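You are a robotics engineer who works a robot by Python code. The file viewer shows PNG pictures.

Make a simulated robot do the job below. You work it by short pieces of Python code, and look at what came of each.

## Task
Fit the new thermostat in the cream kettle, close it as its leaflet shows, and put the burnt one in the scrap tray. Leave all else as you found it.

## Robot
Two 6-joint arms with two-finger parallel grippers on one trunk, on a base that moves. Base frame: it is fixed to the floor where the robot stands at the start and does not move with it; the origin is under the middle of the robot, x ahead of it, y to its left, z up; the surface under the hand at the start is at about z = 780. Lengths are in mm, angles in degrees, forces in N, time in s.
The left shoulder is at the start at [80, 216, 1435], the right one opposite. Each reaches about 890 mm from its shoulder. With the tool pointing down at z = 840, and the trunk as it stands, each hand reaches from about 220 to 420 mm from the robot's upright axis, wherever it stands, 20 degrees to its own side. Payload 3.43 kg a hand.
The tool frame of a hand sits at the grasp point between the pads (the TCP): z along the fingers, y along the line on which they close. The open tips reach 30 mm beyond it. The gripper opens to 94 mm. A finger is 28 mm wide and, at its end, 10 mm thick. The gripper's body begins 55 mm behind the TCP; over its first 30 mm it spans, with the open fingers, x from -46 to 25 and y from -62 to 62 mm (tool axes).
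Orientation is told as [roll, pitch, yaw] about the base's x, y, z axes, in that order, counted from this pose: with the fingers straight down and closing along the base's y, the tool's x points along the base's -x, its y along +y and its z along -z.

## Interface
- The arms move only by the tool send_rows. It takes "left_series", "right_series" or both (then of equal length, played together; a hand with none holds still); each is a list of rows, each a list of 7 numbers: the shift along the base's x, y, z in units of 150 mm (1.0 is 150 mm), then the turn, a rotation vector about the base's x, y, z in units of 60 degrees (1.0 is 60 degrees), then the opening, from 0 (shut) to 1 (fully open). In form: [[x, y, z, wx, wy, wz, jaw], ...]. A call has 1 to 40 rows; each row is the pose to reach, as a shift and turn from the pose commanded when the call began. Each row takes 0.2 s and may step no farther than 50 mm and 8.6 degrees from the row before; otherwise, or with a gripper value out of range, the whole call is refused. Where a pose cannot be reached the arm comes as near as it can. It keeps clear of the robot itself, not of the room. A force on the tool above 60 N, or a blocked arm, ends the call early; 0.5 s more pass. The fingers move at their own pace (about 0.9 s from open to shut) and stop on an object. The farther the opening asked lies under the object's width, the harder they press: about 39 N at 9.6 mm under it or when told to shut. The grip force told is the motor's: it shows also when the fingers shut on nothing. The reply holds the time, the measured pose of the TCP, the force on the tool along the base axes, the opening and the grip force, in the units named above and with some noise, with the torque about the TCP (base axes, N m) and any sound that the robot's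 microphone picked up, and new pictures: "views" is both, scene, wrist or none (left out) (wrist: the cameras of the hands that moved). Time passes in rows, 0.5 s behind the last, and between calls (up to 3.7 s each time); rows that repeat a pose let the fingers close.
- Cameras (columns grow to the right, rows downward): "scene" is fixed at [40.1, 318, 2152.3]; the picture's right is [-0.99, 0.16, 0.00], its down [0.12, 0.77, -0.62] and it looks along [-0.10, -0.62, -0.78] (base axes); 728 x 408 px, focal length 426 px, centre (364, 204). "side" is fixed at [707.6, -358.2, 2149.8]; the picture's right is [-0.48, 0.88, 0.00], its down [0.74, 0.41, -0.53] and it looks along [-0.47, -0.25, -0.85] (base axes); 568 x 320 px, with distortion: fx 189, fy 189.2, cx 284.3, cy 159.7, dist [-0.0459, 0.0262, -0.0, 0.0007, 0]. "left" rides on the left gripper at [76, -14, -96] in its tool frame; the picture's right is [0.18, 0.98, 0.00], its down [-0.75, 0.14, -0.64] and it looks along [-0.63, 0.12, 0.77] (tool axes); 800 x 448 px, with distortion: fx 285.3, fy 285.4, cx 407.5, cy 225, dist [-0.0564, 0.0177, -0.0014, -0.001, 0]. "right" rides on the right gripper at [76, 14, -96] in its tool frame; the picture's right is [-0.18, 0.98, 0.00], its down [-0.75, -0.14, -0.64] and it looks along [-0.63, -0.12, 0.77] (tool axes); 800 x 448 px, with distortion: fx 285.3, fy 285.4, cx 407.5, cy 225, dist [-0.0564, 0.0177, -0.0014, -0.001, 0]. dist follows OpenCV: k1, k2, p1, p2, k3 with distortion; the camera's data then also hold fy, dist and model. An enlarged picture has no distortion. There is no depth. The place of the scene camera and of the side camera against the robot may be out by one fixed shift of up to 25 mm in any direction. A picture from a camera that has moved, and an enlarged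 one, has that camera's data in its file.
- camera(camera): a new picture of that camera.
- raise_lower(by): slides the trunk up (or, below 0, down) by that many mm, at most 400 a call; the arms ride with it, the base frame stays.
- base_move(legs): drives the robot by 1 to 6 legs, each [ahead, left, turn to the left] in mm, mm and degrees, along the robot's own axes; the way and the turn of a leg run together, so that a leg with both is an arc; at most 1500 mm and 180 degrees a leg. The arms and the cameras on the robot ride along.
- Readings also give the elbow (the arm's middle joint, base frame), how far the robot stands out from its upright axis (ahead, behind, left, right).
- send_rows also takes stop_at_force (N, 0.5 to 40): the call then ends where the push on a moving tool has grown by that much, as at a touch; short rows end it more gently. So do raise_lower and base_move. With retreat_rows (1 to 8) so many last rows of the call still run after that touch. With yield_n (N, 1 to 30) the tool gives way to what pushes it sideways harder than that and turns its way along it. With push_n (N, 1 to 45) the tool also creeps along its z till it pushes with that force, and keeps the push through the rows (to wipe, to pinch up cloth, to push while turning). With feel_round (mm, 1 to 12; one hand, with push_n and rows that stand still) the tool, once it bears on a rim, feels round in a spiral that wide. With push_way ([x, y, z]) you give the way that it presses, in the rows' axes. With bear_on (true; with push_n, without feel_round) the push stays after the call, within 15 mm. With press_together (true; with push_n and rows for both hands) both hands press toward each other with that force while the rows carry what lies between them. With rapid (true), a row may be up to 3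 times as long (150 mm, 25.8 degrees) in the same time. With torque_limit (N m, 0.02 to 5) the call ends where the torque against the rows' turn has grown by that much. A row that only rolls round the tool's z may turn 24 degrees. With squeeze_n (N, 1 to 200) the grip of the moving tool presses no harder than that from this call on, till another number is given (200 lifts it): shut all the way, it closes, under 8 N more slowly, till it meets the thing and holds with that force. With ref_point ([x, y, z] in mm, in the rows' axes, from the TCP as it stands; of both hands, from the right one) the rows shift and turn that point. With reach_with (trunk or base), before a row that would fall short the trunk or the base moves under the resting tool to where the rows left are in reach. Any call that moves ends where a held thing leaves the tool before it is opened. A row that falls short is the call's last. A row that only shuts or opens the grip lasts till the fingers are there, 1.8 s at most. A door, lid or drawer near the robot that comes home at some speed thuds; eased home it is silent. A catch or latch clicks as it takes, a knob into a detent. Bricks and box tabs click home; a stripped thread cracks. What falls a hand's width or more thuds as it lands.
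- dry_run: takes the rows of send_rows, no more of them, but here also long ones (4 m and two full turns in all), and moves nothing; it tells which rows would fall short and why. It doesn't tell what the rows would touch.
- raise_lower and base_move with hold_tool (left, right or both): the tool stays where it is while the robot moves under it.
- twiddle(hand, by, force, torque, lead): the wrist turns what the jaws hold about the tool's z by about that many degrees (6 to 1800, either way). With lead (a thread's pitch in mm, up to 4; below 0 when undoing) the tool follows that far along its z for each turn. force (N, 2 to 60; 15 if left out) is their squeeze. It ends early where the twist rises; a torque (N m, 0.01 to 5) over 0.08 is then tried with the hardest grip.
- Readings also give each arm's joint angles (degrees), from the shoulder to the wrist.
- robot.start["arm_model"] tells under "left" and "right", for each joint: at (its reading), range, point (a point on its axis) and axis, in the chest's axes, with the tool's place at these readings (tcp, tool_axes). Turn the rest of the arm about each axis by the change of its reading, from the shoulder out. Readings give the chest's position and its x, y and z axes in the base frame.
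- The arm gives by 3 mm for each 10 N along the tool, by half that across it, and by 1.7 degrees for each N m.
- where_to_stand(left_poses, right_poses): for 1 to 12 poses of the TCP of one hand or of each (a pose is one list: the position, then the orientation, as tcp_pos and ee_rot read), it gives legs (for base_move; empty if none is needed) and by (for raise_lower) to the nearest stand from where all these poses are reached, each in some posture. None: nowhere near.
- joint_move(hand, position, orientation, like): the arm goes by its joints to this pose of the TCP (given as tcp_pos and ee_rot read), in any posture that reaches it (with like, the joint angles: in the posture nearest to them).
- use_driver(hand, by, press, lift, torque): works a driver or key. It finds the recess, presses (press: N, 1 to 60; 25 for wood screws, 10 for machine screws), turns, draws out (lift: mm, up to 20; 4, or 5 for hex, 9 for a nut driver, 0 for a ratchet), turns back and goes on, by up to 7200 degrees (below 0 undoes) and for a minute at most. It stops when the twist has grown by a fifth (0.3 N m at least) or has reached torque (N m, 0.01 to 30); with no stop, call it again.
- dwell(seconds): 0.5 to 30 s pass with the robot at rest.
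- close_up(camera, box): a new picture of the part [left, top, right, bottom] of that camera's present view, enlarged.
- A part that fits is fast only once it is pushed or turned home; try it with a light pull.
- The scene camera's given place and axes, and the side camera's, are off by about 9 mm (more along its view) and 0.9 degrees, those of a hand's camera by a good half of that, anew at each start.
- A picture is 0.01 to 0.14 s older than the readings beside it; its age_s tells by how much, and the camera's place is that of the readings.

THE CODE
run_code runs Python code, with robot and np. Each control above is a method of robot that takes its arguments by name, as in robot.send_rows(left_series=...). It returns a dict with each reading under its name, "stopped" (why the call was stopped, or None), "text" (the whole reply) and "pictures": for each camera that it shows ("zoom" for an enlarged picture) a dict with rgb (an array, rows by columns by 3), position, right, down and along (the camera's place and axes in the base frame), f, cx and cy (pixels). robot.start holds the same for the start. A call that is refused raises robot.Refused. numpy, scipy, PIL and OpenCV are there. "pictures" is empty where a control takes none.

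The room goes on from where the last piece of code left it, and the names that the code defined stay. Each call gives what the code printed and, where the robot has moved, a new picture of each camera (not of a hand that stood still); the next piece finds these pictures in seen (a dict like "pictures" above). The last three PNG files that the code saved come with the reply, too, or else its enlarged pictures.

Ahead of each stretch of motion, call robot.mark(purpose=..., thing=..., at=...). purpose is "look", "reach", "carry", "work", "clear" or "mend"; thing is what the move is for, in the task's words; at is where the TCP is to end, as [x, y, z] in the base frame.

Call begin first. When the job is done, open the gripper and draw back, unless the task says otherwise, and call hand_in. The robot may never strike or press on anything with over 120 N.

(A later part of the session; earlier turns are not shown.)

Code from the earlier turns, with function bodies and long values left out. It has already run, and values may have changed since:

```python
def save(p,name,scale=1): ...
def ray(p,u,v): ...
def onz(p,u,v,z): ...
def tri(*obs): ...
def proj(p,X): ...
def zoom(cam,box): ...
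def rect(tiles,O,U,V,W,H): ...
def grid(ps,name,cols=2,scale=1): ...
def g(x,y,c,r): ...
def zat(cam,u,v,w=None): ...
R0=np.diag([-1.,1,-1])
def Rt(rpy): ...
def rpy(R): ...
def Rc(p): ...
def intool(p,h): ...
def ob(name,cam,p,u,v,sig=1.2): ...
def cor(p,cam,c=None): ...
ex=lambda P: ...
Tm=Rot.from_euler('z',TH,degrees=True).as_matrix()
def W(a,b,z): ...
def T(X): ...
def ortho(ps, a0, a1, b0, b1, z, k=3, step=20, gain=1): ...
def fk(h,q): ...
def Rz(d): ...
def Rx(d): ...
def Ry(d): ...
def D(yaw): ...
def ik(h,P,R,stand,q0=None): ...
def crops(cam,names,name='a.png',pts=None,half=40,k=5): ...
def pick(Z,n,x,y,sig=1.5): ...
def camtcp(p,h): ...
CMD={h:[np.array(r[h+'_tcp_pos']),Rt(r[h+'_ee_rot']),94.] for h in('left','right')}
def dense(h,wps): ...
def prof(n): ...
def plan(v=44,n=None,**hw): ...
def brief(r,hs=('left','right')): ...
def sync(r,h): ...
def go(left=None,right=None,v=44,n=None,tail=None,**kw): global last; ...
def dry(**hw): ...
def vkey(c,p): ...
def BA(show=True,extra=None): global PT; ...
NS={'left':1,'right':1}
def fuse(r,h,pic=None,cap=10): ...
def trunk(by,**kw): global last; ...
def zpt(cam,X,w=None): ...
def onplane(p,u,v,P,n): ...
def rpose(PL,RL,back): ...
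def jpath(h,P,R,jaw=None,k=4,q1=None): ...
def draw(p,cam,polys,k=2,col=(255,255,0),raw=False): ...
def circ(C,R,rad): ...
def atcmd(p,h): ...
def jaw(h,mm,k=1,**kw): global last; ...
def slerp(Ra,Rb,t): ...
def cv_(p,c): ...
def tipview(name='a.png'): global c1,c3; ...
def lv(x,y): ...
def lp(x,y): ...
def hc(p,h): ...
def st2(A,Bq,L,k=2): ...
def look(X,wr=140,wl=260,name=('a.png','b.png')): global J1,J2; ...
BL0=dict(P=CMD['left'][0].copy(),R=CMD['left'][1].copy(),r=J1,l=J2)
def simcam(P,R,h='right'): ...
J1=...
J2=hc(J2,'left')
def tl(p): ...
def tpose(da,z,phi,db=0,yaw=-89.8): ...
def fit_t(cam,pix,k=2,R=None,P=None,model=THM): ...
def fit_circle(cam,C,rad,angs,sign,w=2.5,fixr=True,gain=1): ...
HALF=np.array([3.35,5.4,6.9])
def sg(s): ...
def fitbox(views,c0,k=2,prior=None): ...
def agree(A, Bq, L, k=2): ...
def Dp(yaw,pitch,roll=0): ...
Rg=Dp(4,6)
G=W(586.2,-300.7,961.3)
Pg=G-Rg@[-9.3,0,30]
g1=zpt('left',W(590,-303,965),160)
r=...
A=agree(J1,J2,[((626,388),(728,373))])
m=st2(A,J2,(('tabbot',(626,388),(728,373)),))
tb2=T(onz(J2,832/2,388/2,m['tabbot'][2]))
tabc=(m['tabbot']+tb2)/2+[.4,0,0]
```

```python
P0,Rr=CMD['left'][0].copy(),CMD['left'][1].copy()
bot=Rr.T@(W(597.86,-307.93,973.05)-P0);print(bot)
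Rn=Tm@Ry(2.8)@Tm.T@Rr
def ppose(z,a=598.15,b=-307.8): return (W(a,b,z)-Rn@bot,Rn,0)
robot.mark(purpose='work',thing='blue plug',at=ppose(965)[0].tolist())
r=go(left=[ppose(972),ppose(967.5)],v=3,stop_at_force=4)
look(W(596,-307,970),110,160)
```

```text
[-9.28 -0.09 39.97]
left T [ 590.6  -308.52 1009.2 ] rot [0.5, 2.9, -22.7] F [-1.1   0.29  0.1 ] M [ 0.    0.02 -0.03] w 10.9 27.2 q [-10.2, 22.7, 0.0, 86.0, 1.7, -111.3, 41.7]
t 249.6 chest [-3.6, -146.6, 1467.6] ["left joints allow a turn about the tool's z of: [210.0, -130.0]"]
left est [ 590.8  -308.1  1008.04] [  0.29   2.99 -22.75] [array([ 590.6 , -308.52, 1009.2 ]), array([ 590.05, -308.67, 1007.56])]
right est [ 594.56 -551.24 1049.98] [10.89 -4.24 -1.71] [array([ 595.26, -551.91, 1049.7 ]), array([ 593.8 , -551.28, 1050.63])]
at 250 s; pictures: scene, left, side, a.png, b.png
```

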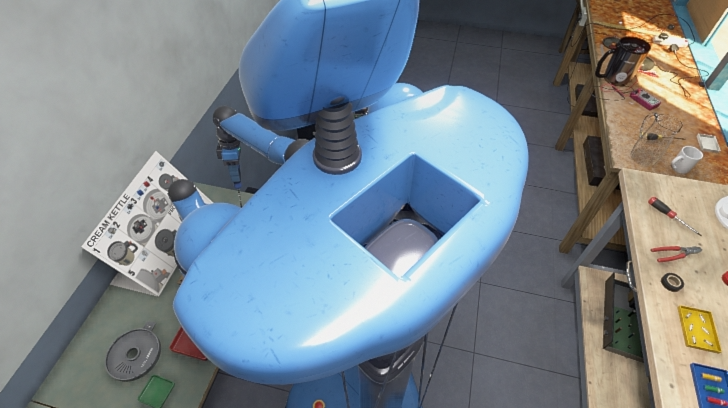

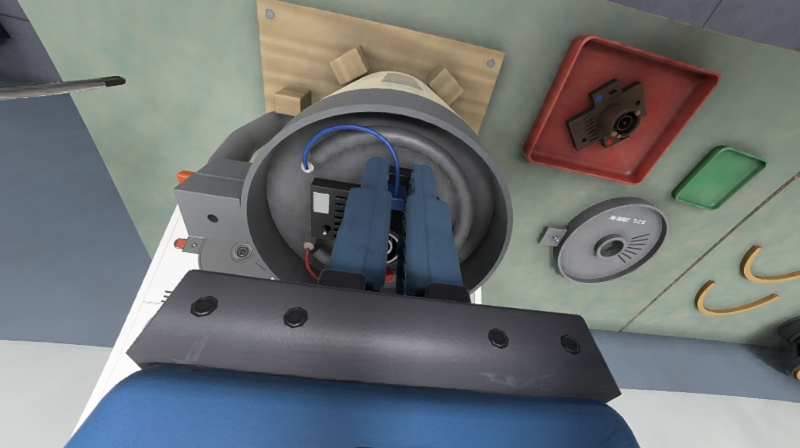

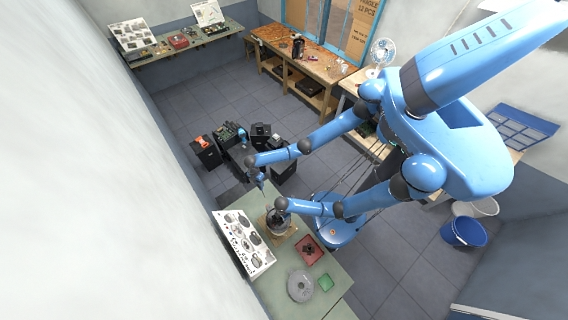

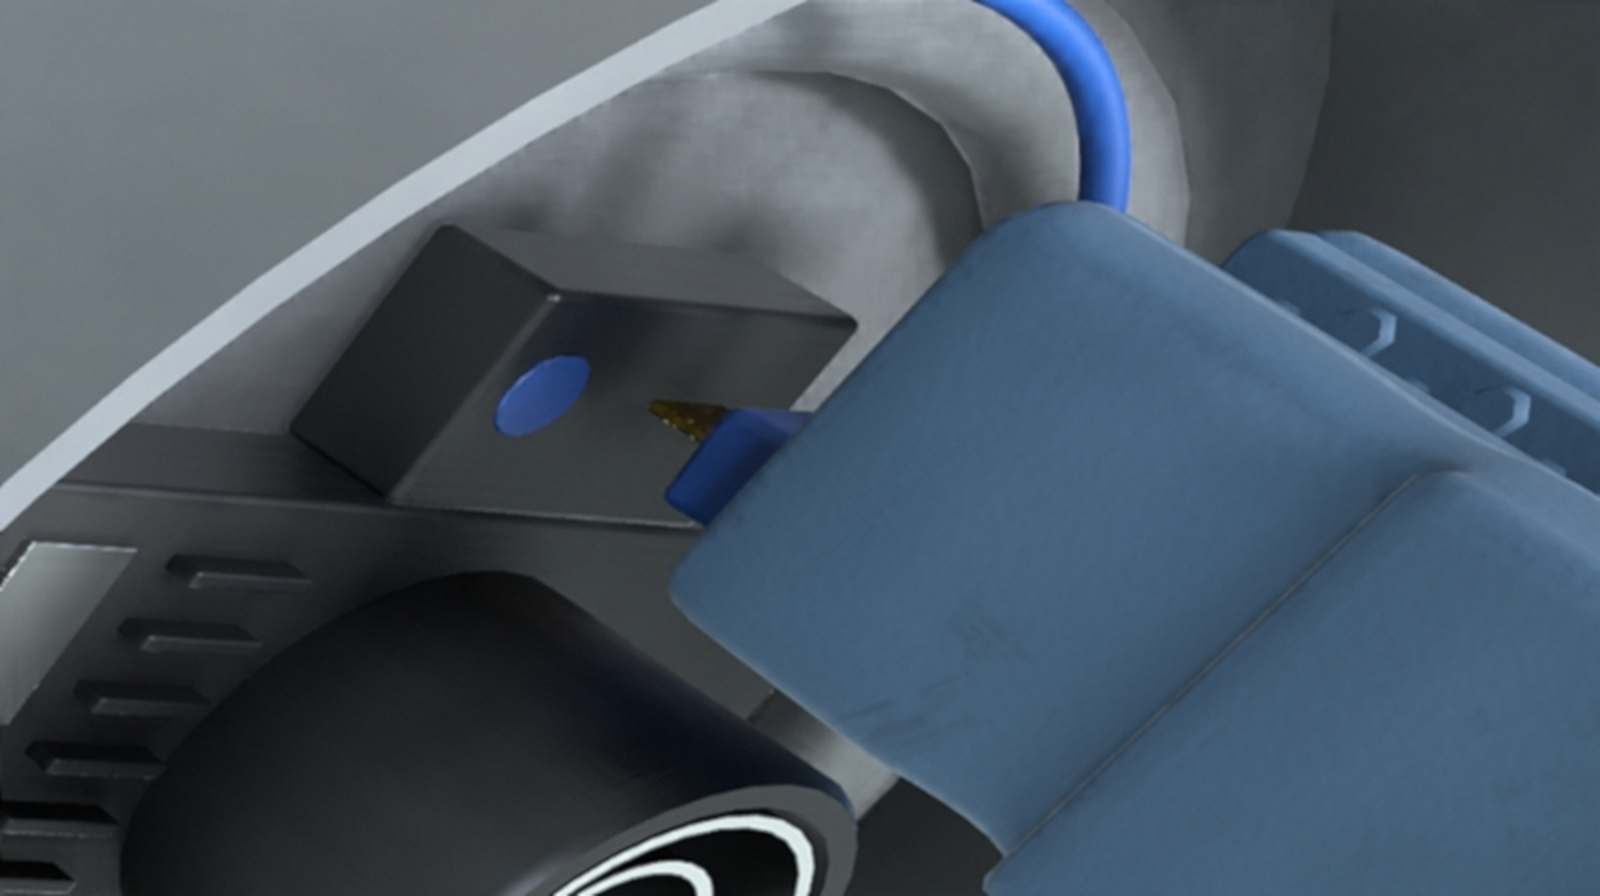

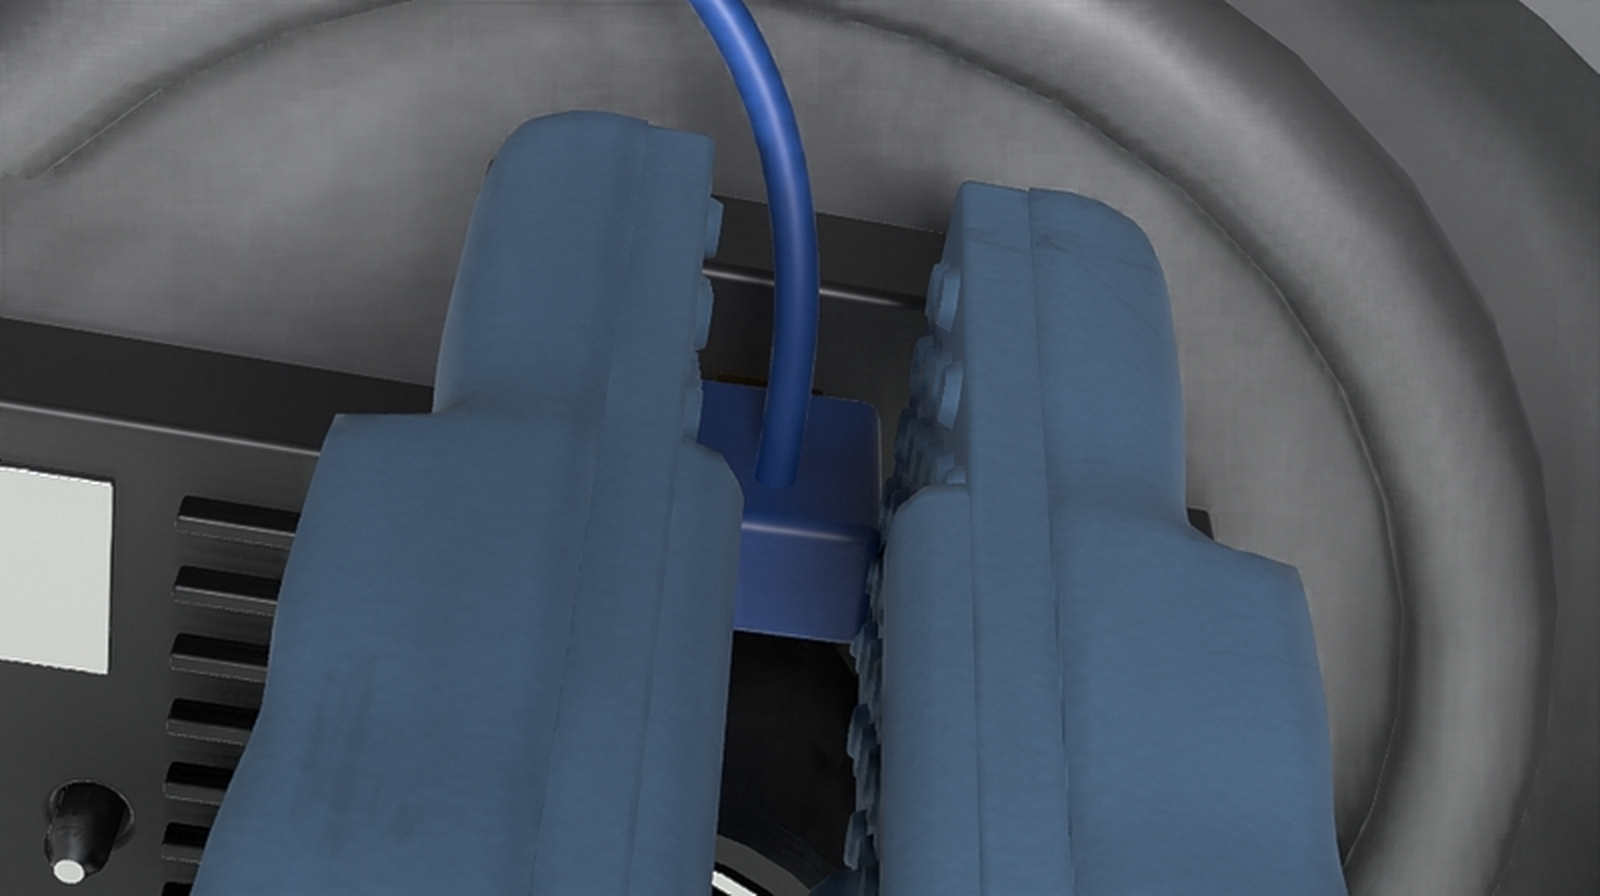

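```python
P0=CMD['left'][0].copy()
r=go(left=[(P0+W(0,-.3,-8.5),None,0)],v=2,stop_at_force=16,tail=[None,None])
a=zpt('right',W(596,-307,970),110);b=zpt('left',W(596,-307,970),160);grid([a,b],'a.png')
```

```text
left T [ 590.53 -308.12 1003.8 ] rot [0.4, 2.8, -22.7] F [-2.18  1.79  9.9 ] M [0.01 0.   0.06] w 10.8 26.1 q [-10.3, 22.6, 0.0, 85.1, 1.6, -110.1, 41.8]
t 251.5 chest [-2.5, -145.5, 1466.0] ['left_mean force: [-0.13, 1.02, 9.0]', 'right_mean force: [0.01, -0.14, -0.94]', "left joints allow a turn about the tool's z of: [210.0, -130.0]", 'heard: snap']
at 252 s; pictures: scene, left, side, a.png
```

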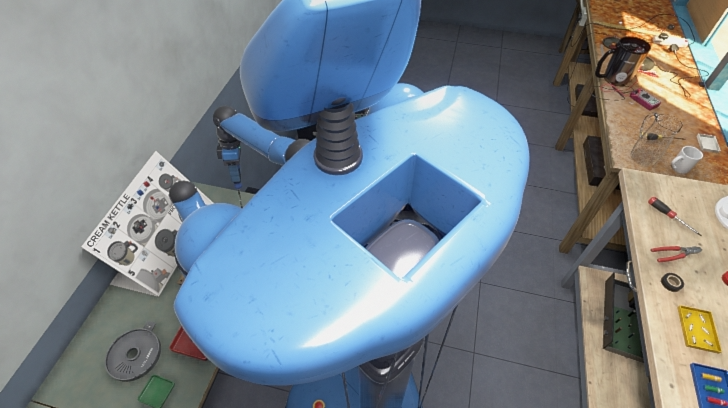

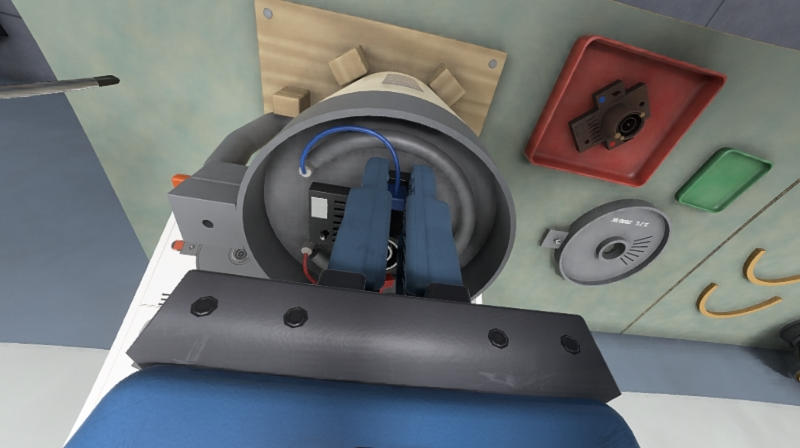

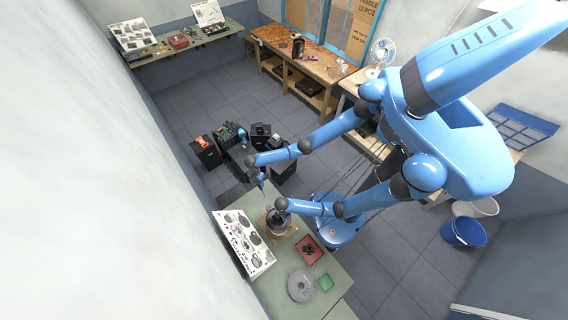

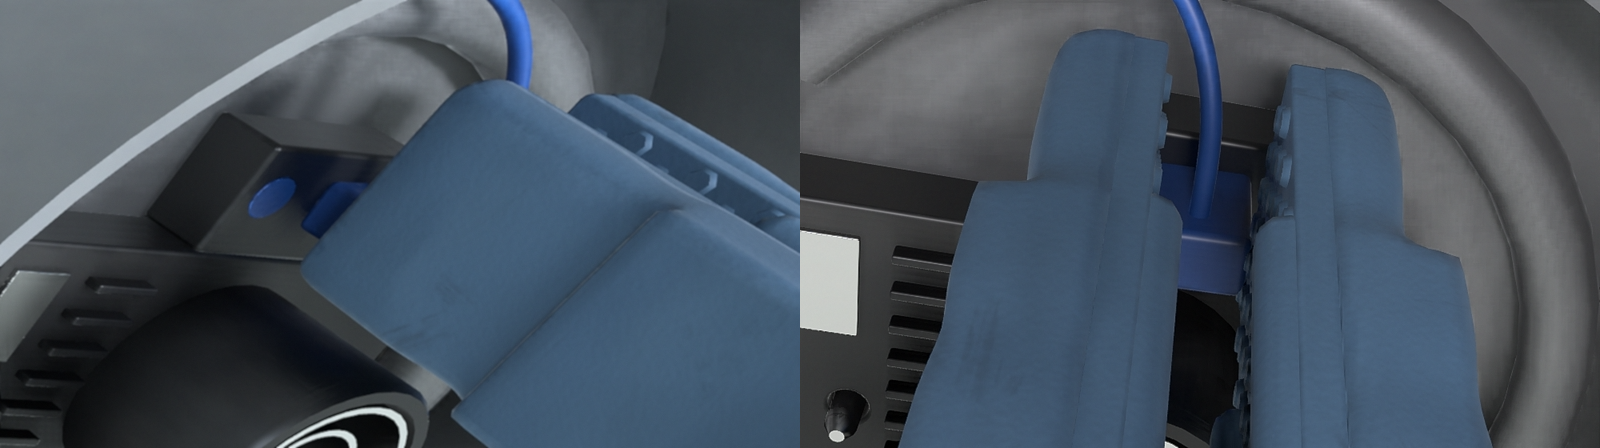

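```python
P0=CMD['left'][0].copy()
r=go(left=[(P0+[0,0,6.0],None,0)],v=3,tail=[None,None]);pull=r['left_mean force'][2]
assert pull<-1 and 'pop' not in r['text'],pull
robot.mark(purpose='clear',thing='blue plug',at=(P0+[0,0,25]).tolist())
r=jaw('left',20);NS['left']=3;fuse(r,'left')
P0=CMD['left'][0].copy()
Rg=Dp(3,-5);G=W(672,-302,961.3);Pg=G-Rg@[6.7,0,30]
robot.mark(purpose='reach',thing='red plug',at=Pg.tolist())
wl=[(P0+[0,0,15],None,20),(W(606,-307,1029),Dp(1,1),21),(W(655,-303,1029),Dp(2,-3),21),(Pg+[0,0,20],Rg,21)]
r=go(left=wl,v=22)
look(W(650,-308,965),150,260)
```

```text
left T [ 593.16 -309.17 1002.1 ] rot [0.4, 3.1, -22.8] F [-0.73  0.45 -4.  ] M [-0.05  0.06  0.  ] w 10.8 27.2 q [-10.2, 22.7, 0.0, 85.3, 1.8, -110.5, 41.6]
t 252.8 chest [-2.4, -146.4, 1466.9] ['left_mean force: [-0.4, 0.4, -3.63]', 'right_mean force: [0.29, 0.3, -0.74]', "left joints allow a turn about the tool's z of: [210.0, -130.0]"]
left T [ 592.41 -308.95 1005.  ] rot [0.4, 3.1, -22.8] F [ 0.59  0.14 -1.  ] M [ 0.01 -0.02  0.  ] w 19.8 0.1 q [-10.1, 22.9, 0.0, 85.2, 1.8, -110.7, 41.6]
t 253.8 chest [-3.1, -147.4, 1467.9] ['left_mean force: [-0.13, 0.24, -2.24]', 'right_mean force: [-0.06, 0.02, -0.89]', "left joints allow a turn about the tool's z of: [210.0, -130.0]"]
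left est [ 591.2  -308.53 1005.4 ] [  0.32   3.02 -22.77] [array([ 592.41, -308.95, 1005.  ])]
left T [ 677.07 -299.69 1012.1 ] rot [-0.2, -4.8, -20.0] F [0.54 0.01 0.  ] M [ 0.02 -0.04  0.02] w 19.8 0.0 q [-5.4, 29.5, 0.0, 75.6, -3.0, -101.4, 38.4]
t 255.6 chest [-2.9, -147.4, 1467.8] ["left joints allow a turn about the tool's z of: [210.0, -130.0]"]
left est [ 676.13 -301.28 1011.9 ] [ -0.04  -4.93 -20.06] [array([ 677.07, -299.69, 1012.1 ]), array([ 675.51, -300.82, 1012.21])]
right est [ 594.51 -551.17 1050.  ] [10.89 -4.24 -1.71] [array([ 594.28, -551.13, 1050.7 ]), array([ 593.97, -550.09, 1049.75])]
at 256 s; pictures: scene, left, side, a.png, b.png
```

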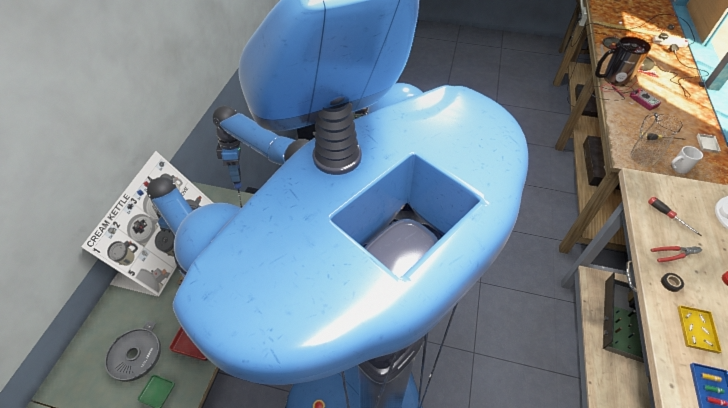

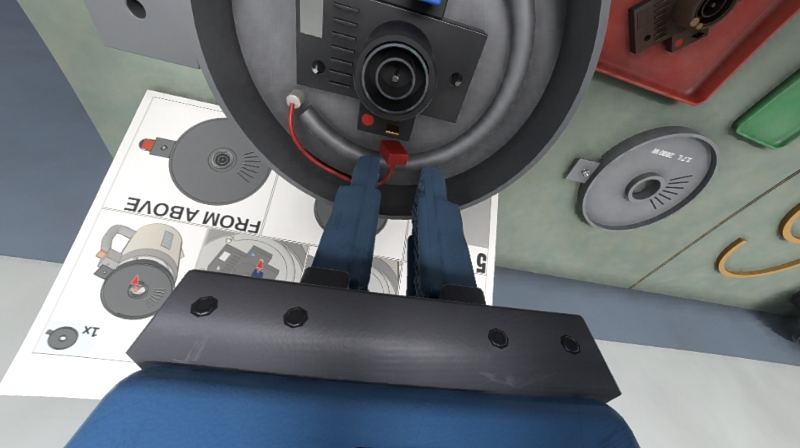

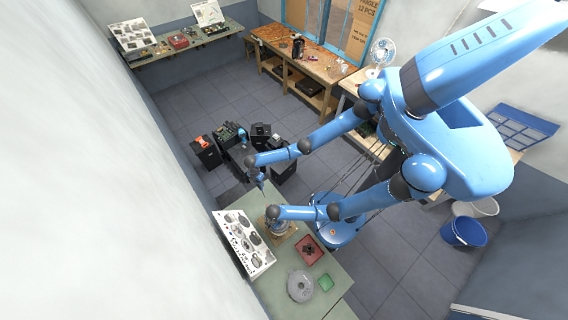

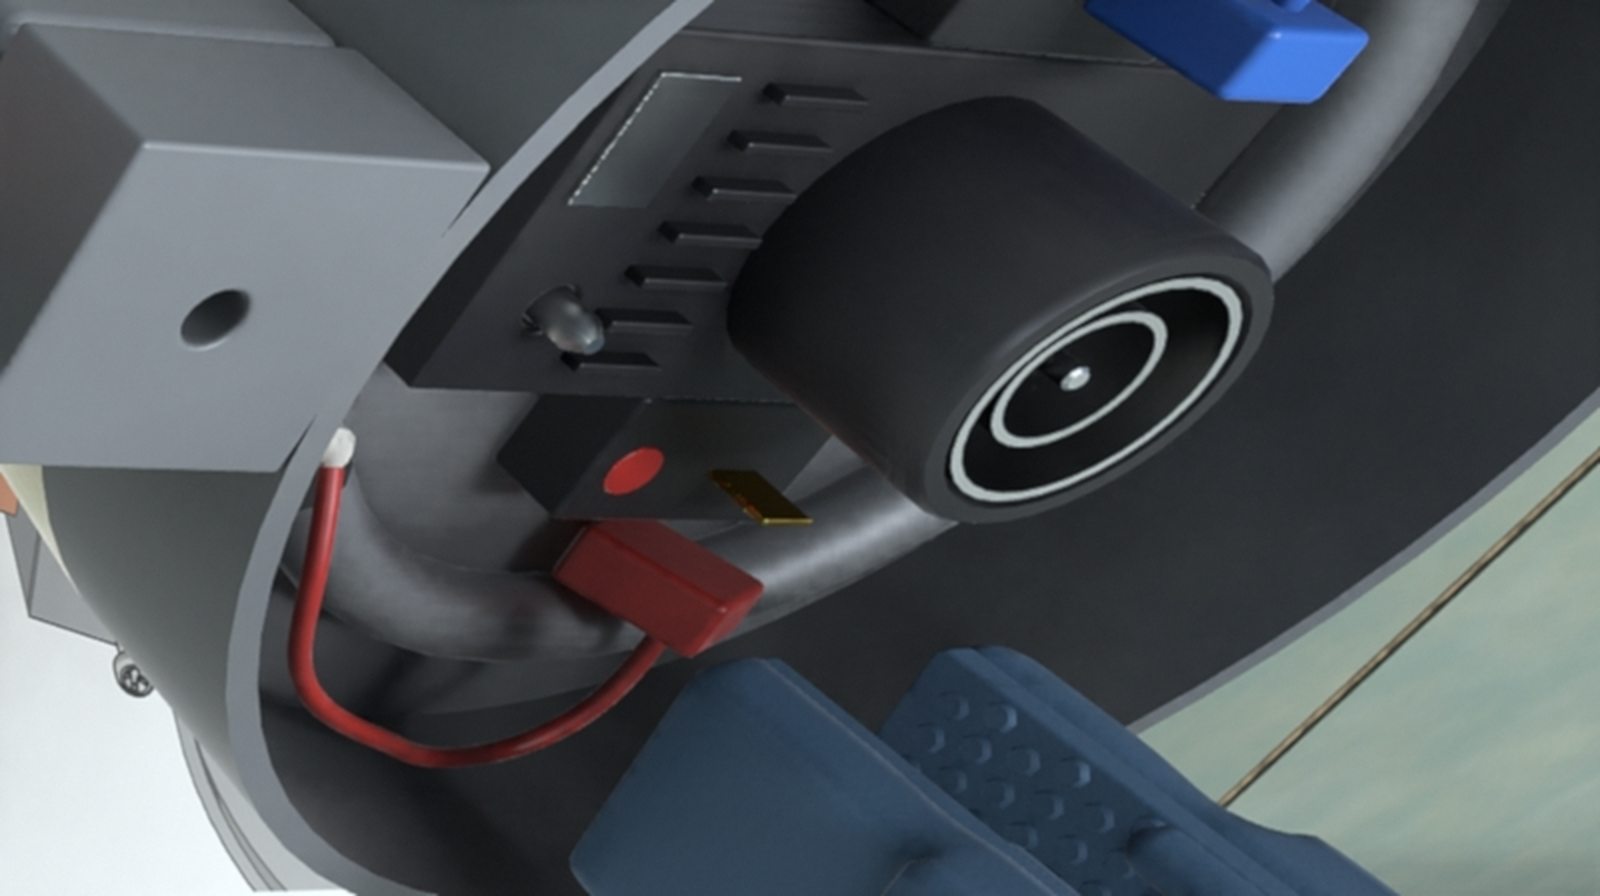

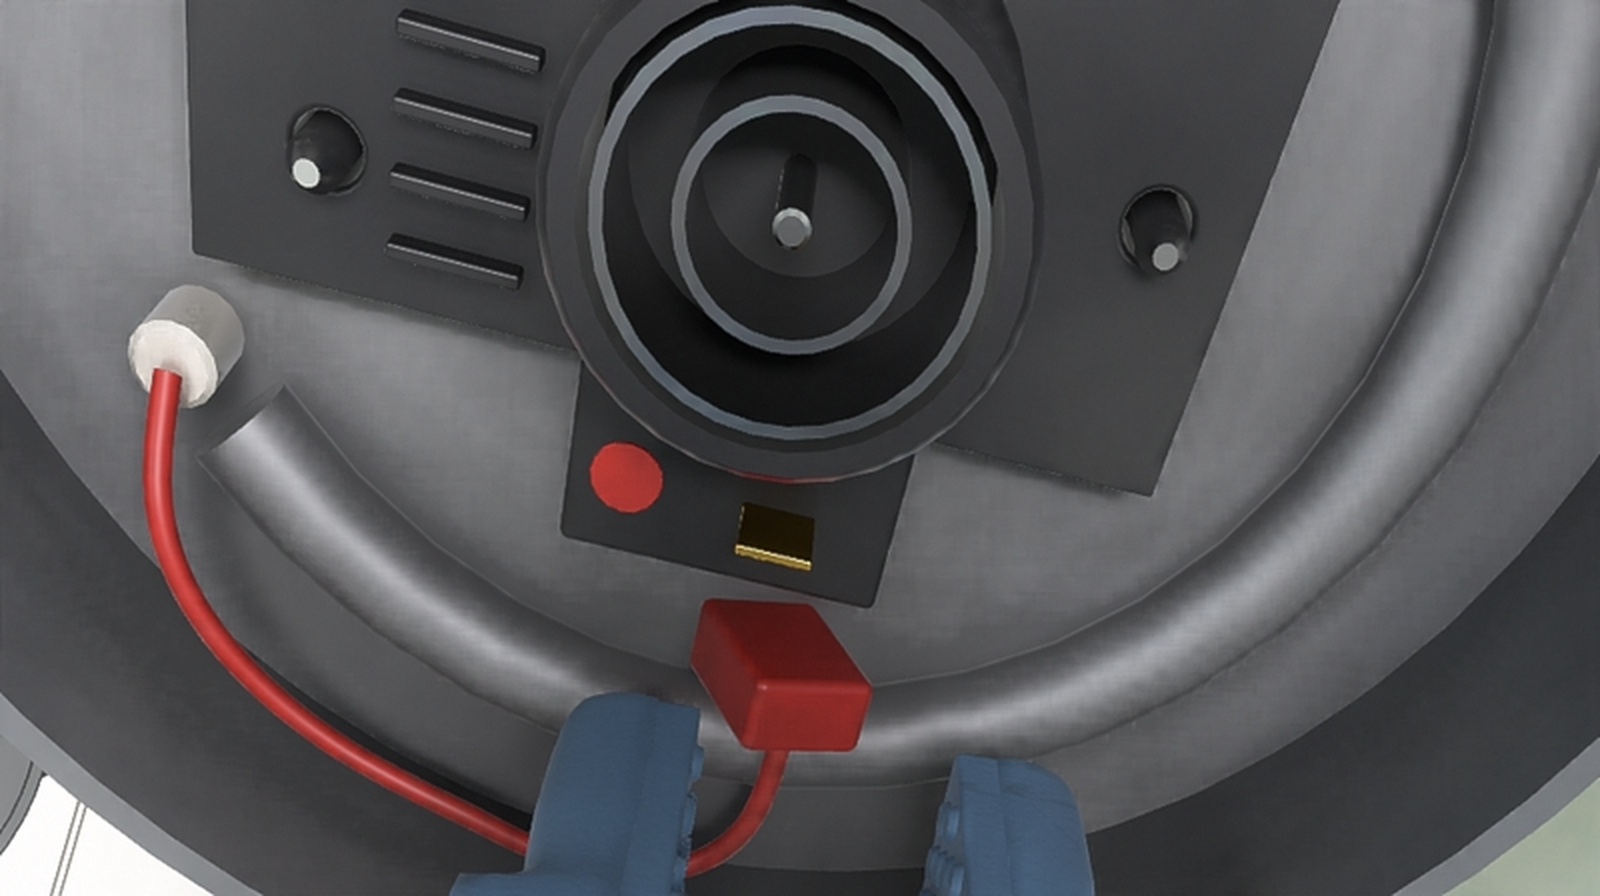

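```python
print(T(CMD['left'][0]), CMD['left'][2], T(CMD['right'][0]))
```

```text
[ 676.13 -301.28 1011.9 ] 21.0 [ 594.51 -551.17 1050.  ]
at 256 s; pictures: none, as the robot has not moved
```

```python
A=agree(J1,J2,[((555,577),(692,663)),((722,610),(762,685)),((692,657),(746,749)),((763,588),(871,688)),((764,522),(736,550)),((711,474),(743,503)),((593,345),(306,173))])
o=st2(A,J2,[('+--',(555,577),(692,663)),('--+',(722,610),(762,685)),('+-+',(692,657),(746,749)),('-++',(763,588),(871,688)),('tab-b',(764,522),(736,550)),('tab+b',(810,521),(810,565)),('base-b',(711,474),(743,503)),('p2',(593,345),(306,173))])
print(HALF)
x=fitbox([(A,{'+--':(555,577),'--+':(722,610),'+-+':(692,657),'-++':(763,588)}),(J2,{'---':(704,601),'-+-':(807,604),'+--':(692,663),'--+':(762,685),'-++':(871,688),'+-+':(746,749),'+++':(854,750)})],[672,-302,961])
save(J1,'a.png',2);save(J2,'b.png',2)
```

```text
shift [ 0.38 -0.07  0.21]
+-- [ 674.97 -313.79  958.56] [0.0, 0.0]
--+ [ 668.21 -307.7   970.99] [0.0, 0.0]
+-+ [ 674.06 -307.85  971.99] [0.1, 0.1]
-++ [ 668.56 -298.07  967.01] [0.1, 0.1]
tab-b [ 656.46 -312.14  971.08] [0.1, 0.1]
tab+b [ 656.33 -306.06  970.92] [0.1, 0.1]
base-b [ 656.22 -312.23  963.62] [0.1, 0.1]
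p2 [ 637.37 -346.93  968.85] [0.0, 0.0]
[3.35 5.4  6.9 ]
box [ 671.66 -305.97  962.9   -25.9    -2.27   -2.11] sd [0.09 0.07 0.12 0.56 0.6  0.62] rms 1.31
 top [ 671.53 -302.91  969.19] bottom [ 671.8  -309.04  956.61]
at 256 s; pictures: a.png, b.png
```

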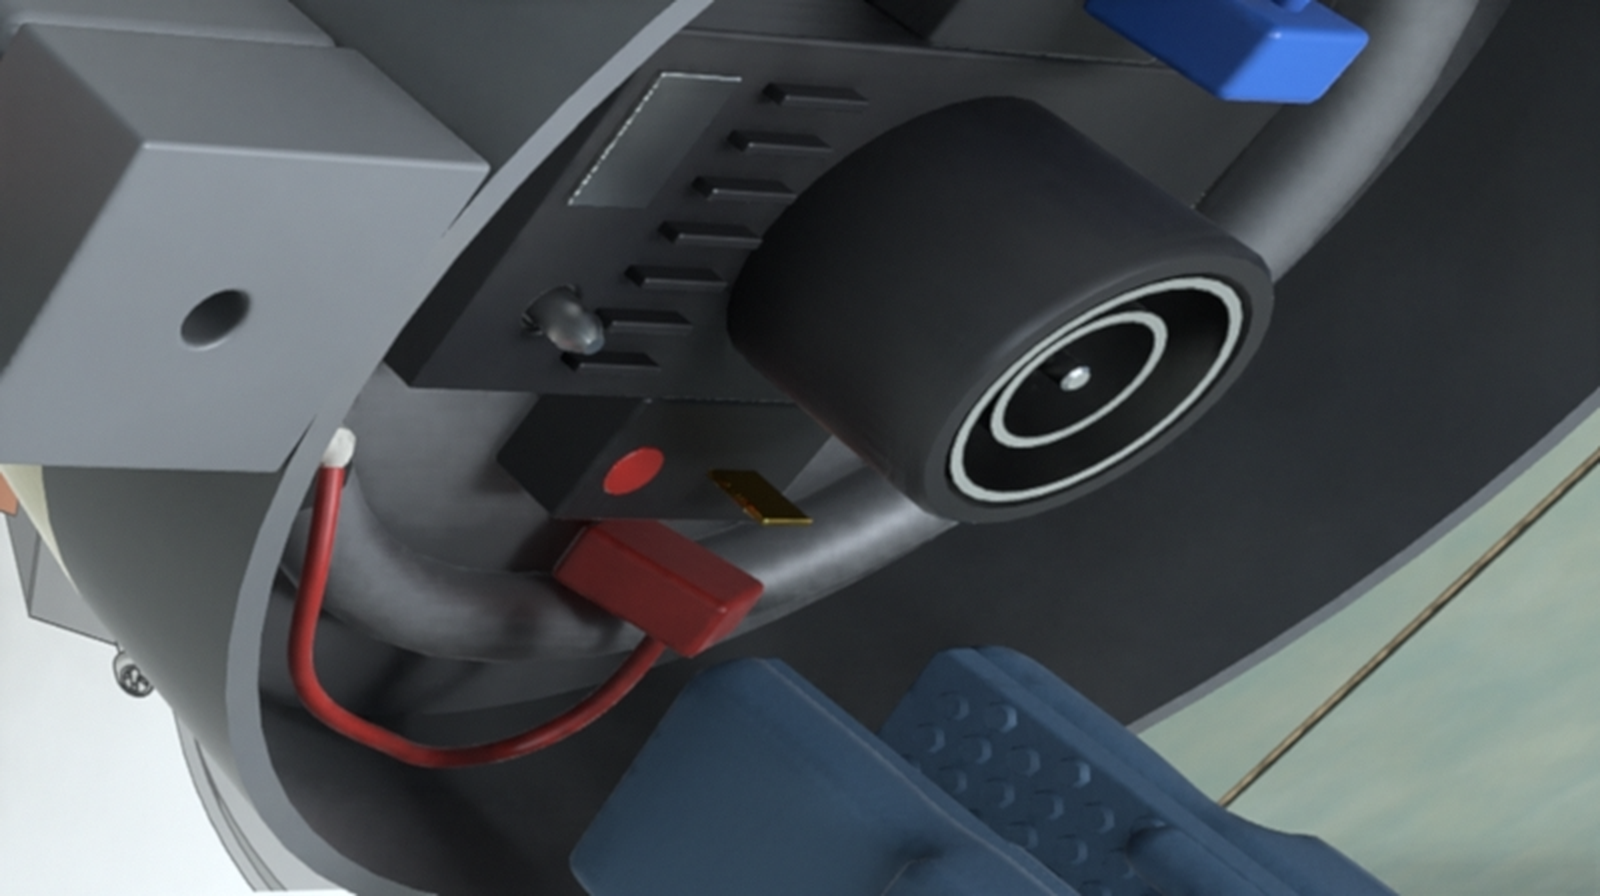

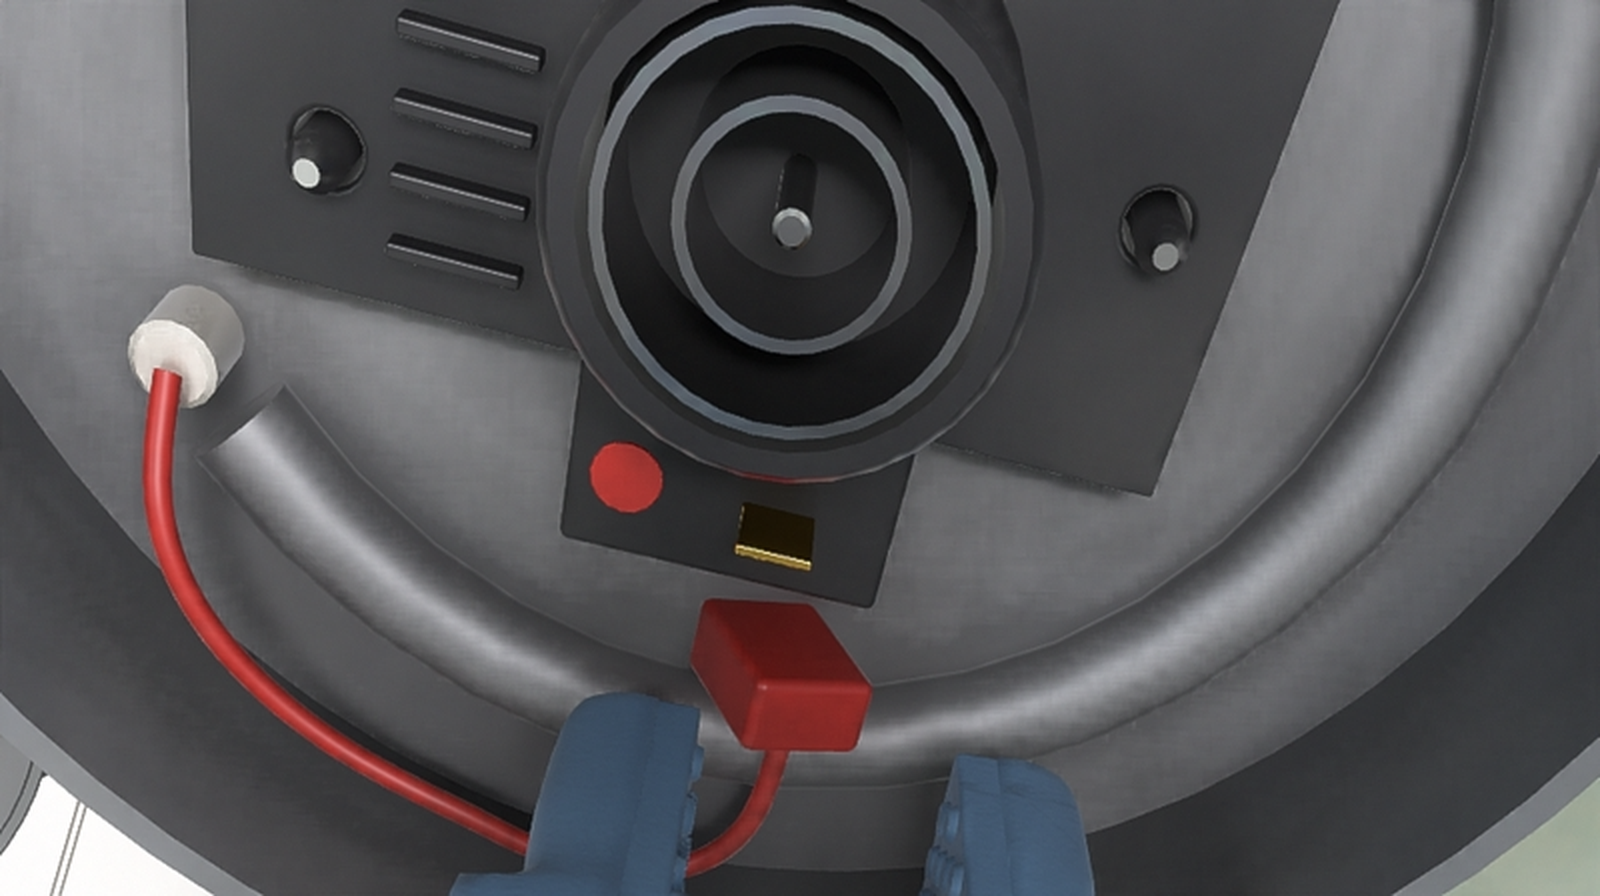

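```python
c1=np.array([(335,465),(322,520),(310,580),(301,640),(305,680),(322,710),(350,730),(390,748),(430,757),(490,752),(540,735),(585,710),(620,685),(655,648)],float)
c1=np.concatenate([np.linspace(c1[i],c1[i+1],20) for i in range(len(c1)-1)])
for v in [(165,375),(158,500),(210,630),(350,750),(520,835),(700,860),(760,810),(775,755)]:
    res=[tri((A,u[0]/2,u[1]/2),(J2,v[0]/2,v[1]/2)) for u in c1]
    e=np.array([np.linalg.norm(proj(J2,X)-np.array(v)/2) for X,_ in res])
    idx=[i for i in range(len(e)) if e[i]<2.5 and (i==0 or e[i]<=e[i-1]) and (i==len(e)-1 or e[i]<e[i+1])]
    print(v,[(T(res[i][0]).round(1),e[i].round(1)) for i in idx])
st2(A,J2,[('f-b tip in',(770,660),(698,708)),('f+b tip in',(945,650),(957,757))])
```

```text
(165, 375) [(array([ 657.2, -359.1,  963.5]), np.float64(0.3))]
(158, 500) [(array([ 665.9, -358.8,  967.5]), np.float64(0.1))]
(210, 630) [(array([ 676. , -354.4,  969.1]), np.float64(0.1)), (array([ 661.3, -347.6,  991.5]), np.float64(0.0))]
(350, 750) [(array([ 686.6, -342.8,  967.1]), np.float64(0.0)), (array([ 675. , -339.4,  983.2]), np.float64(0.1))]
(520, 835) [(array([ 695. , -327. ,  963.5]), np.float64(0.0)), (array([ 694.3, -326.9,  964.6]), np.float64(0.9)), (array([ 689.5, -326.4,  970.6]), np.float64(0.1)), (array([ 686.9, -326.1,  973.4]), np.float64(2.2))]
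(700, 860) [(array([ 710.1, -308.5,  941.4]), np.float64(0.1)), (array([ 709.9, -308.6,  942.5]), np.float64(2.2)), (array([ 691.8, -309.5,  965.7]), np.float64(0.1)), (array([ 691.5, -309.5,  965.9]), np.float64(0.4))]
(760, 810) [(array([ 709.7, -302.3,  929.9]), np.float64(0.3)), (array([ 709.9, -302.4,  930.2]), np.float64(2.0)), (array([ 684.2, -305. ,  966.1]), np.float64(0.1)), (array([ 683.7, -305. ,  966.4]), np.float64(1.5))]
(775, 755) [(array([ 704.1, -301.8,  925.9]), np.float64(0.3)), (array([ 704.2, -301.9,  926. ]), np.float64(0.5)), (array([ 677.8, -304.9,  966.5]), np.float64(0.2))]
f-b tip in [ 665.69 -312.83  980.97] [0.1, 0.1]
f+b tip in [ 664.21 -291.56  981.45] [0.2, 0.2]
at 256 s; pictures: none, as the robot has not moved
```

```python
o=st2(A,J2,[('hubpin',(1075,377),(792,228))])
Rg=Dp(0,-4);G=W(671.7,-308.3,961.6);Pg=G-Rg@[6.7,0,30];print(T(Pg))
if abs(o['hubpin'][0]-627.5)<1.5:
    robot.mark(purpose='reach',thing='red plug',at=Pg.tolist())
    r=go(left=[(Pg+[0,0,12],Rg,26),(Pg,Rg,26)],v=3,stop_at_force=3)
    look(W(668,-308,965),130,200)
```

```text
hubpin [ 627.47 -313.03  984.67] [0.0, 0.0]
[ 676.29 -308.3   991.99]
left T [ 675.74 -309.06  990.2 ] rot [-0.1, -4.1, -23.1] F [-0.68  0.58  2.3 ] M [0.07 0.01 0.05] w 25.5 0.3 q [-5.9, 30.2, 0.0, 70.9, -2.4, -97.8, 36.1]
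t 258.4 chest [-3.1, -147.4, 1467.9] ["left joints allow a turn about the tool's z of: [200.0, -130.0]"]
left est [ 676.27 -308.54  991.62] [ -0.02  -4.04 -23.1 ] [array([ 675.74, -309.06,  990.2 ]), array([ 676.71, -309.46,  990.8 ])]
right est [ 594.46 -551.13 1050.04] [10.89 -4.24 -1.71] [array([ 594.22, -551.26, 1050.8 ]), array([ 593.61, -550.16, 1049.99])]
at 259 s; pictures: scene, left, side, a.png, b.png
```

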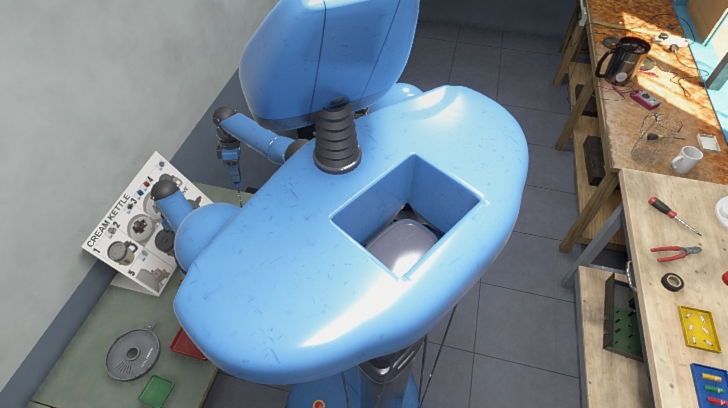

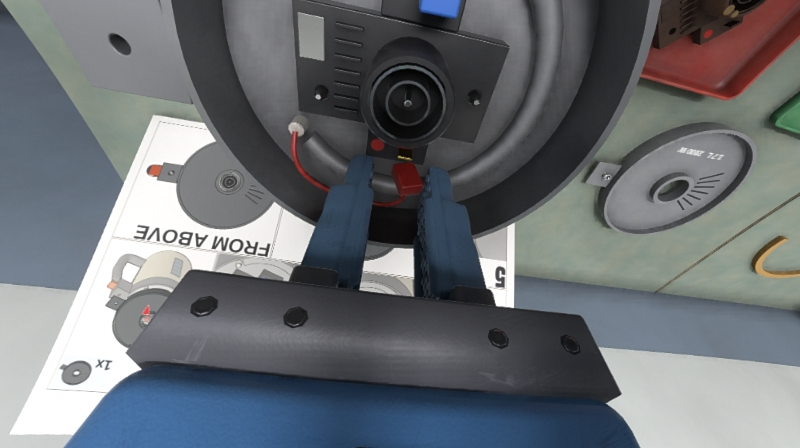

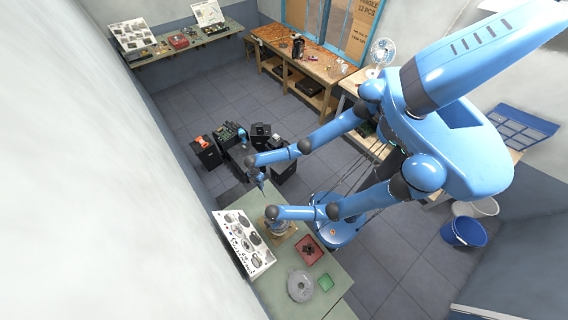

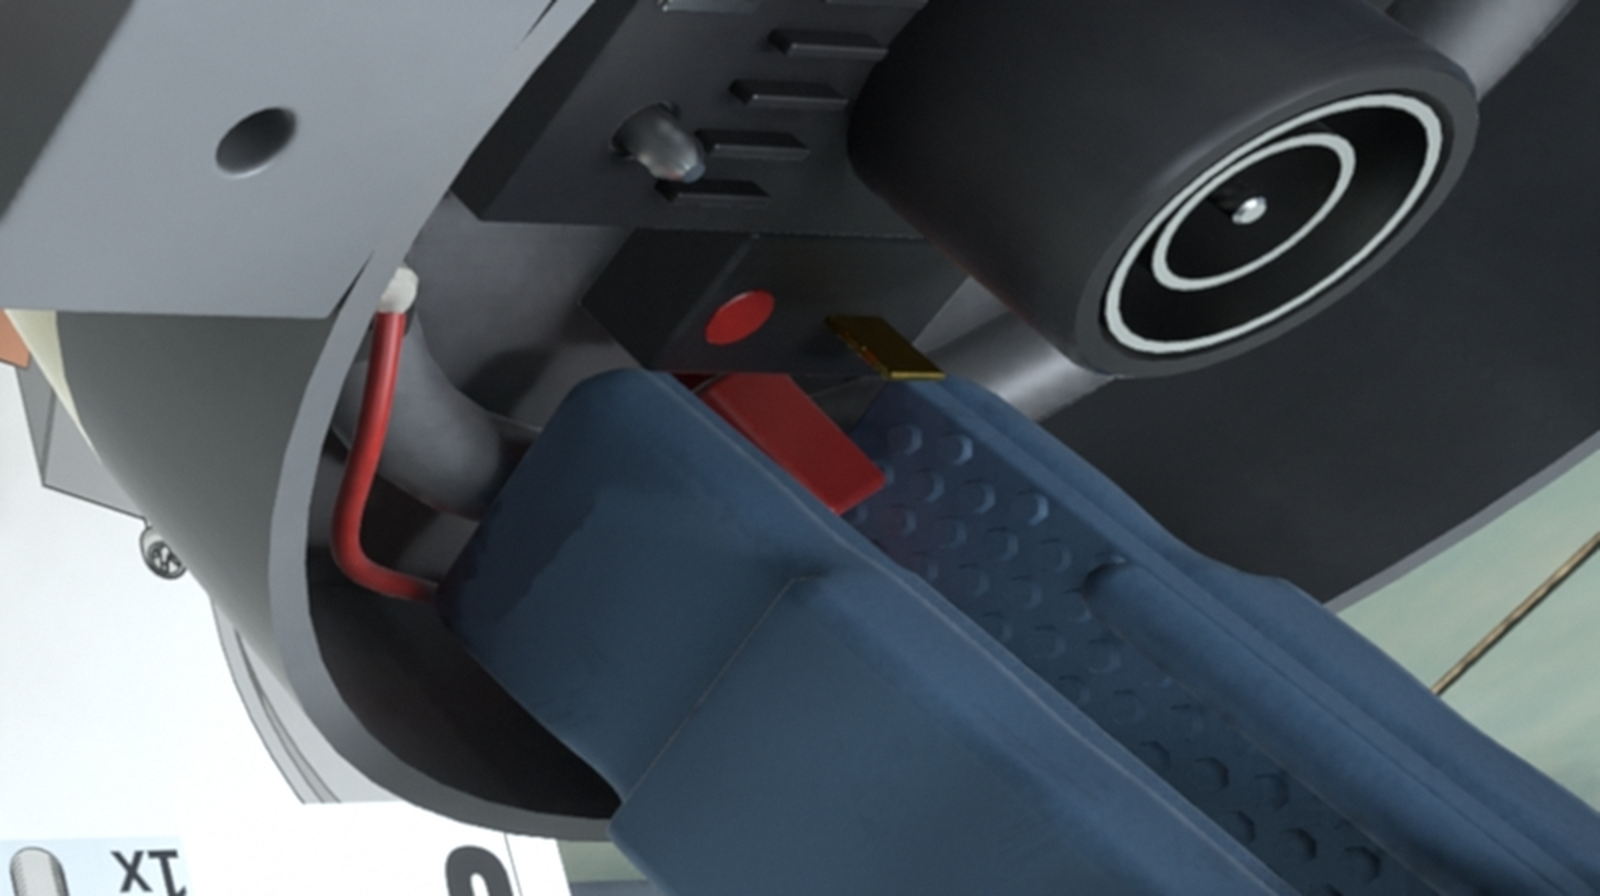

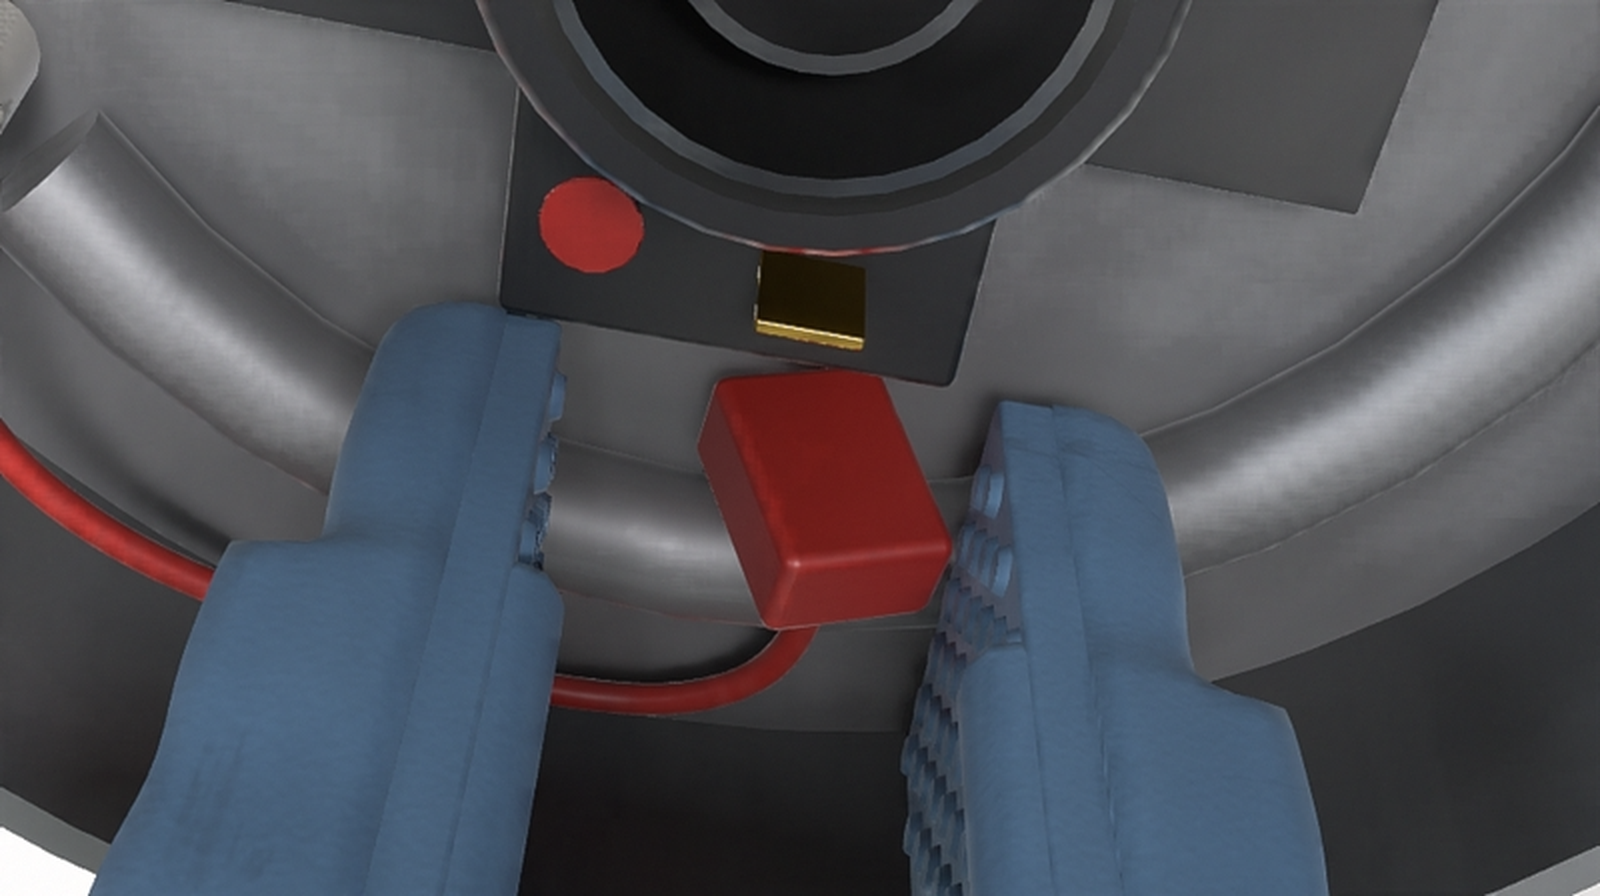

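```python
r=jaw('left',0,2,squeeze_n=30)
look(W(668,-308,965),130,200)
```

```text
left T [ 676.1  -308.91  990.  ] rot [0.2, -4.1, -23.2] F [-1.21  0.79  1.3 ] M [ 0.03 -0.02  0.03] w 11.2 25.6 q [-5.9, 30.3, 0.0, 70.6, -2.5, -97.7, 36.1]
t 260.1 chest [-3.1, -147.1, 1467.8] ['left_mean force: [-0.5, 0.39, 1.21]', 'right_mean force: [0.09, 0.06, -0.88]', "left joints allow a turn about the tool's z of: [200.0, -130.0]"]
left est [ 676.19 -308.47  991.48] [  0.01  -4.04 -23.11] [array([ 676.1 , -308.91,  990.  ]), array([ 675.6 , -307.44,  991.83])]
right est [ 594.41 -551.07 1050.08] [10.89 -4.24 -1.71] [array([ 594.11, -550.99, 1050.9 ]), array([ 593.82, -549.95, 1049.97])]
at 260 s; pictures: scene, left, side, a.png, b.png
```

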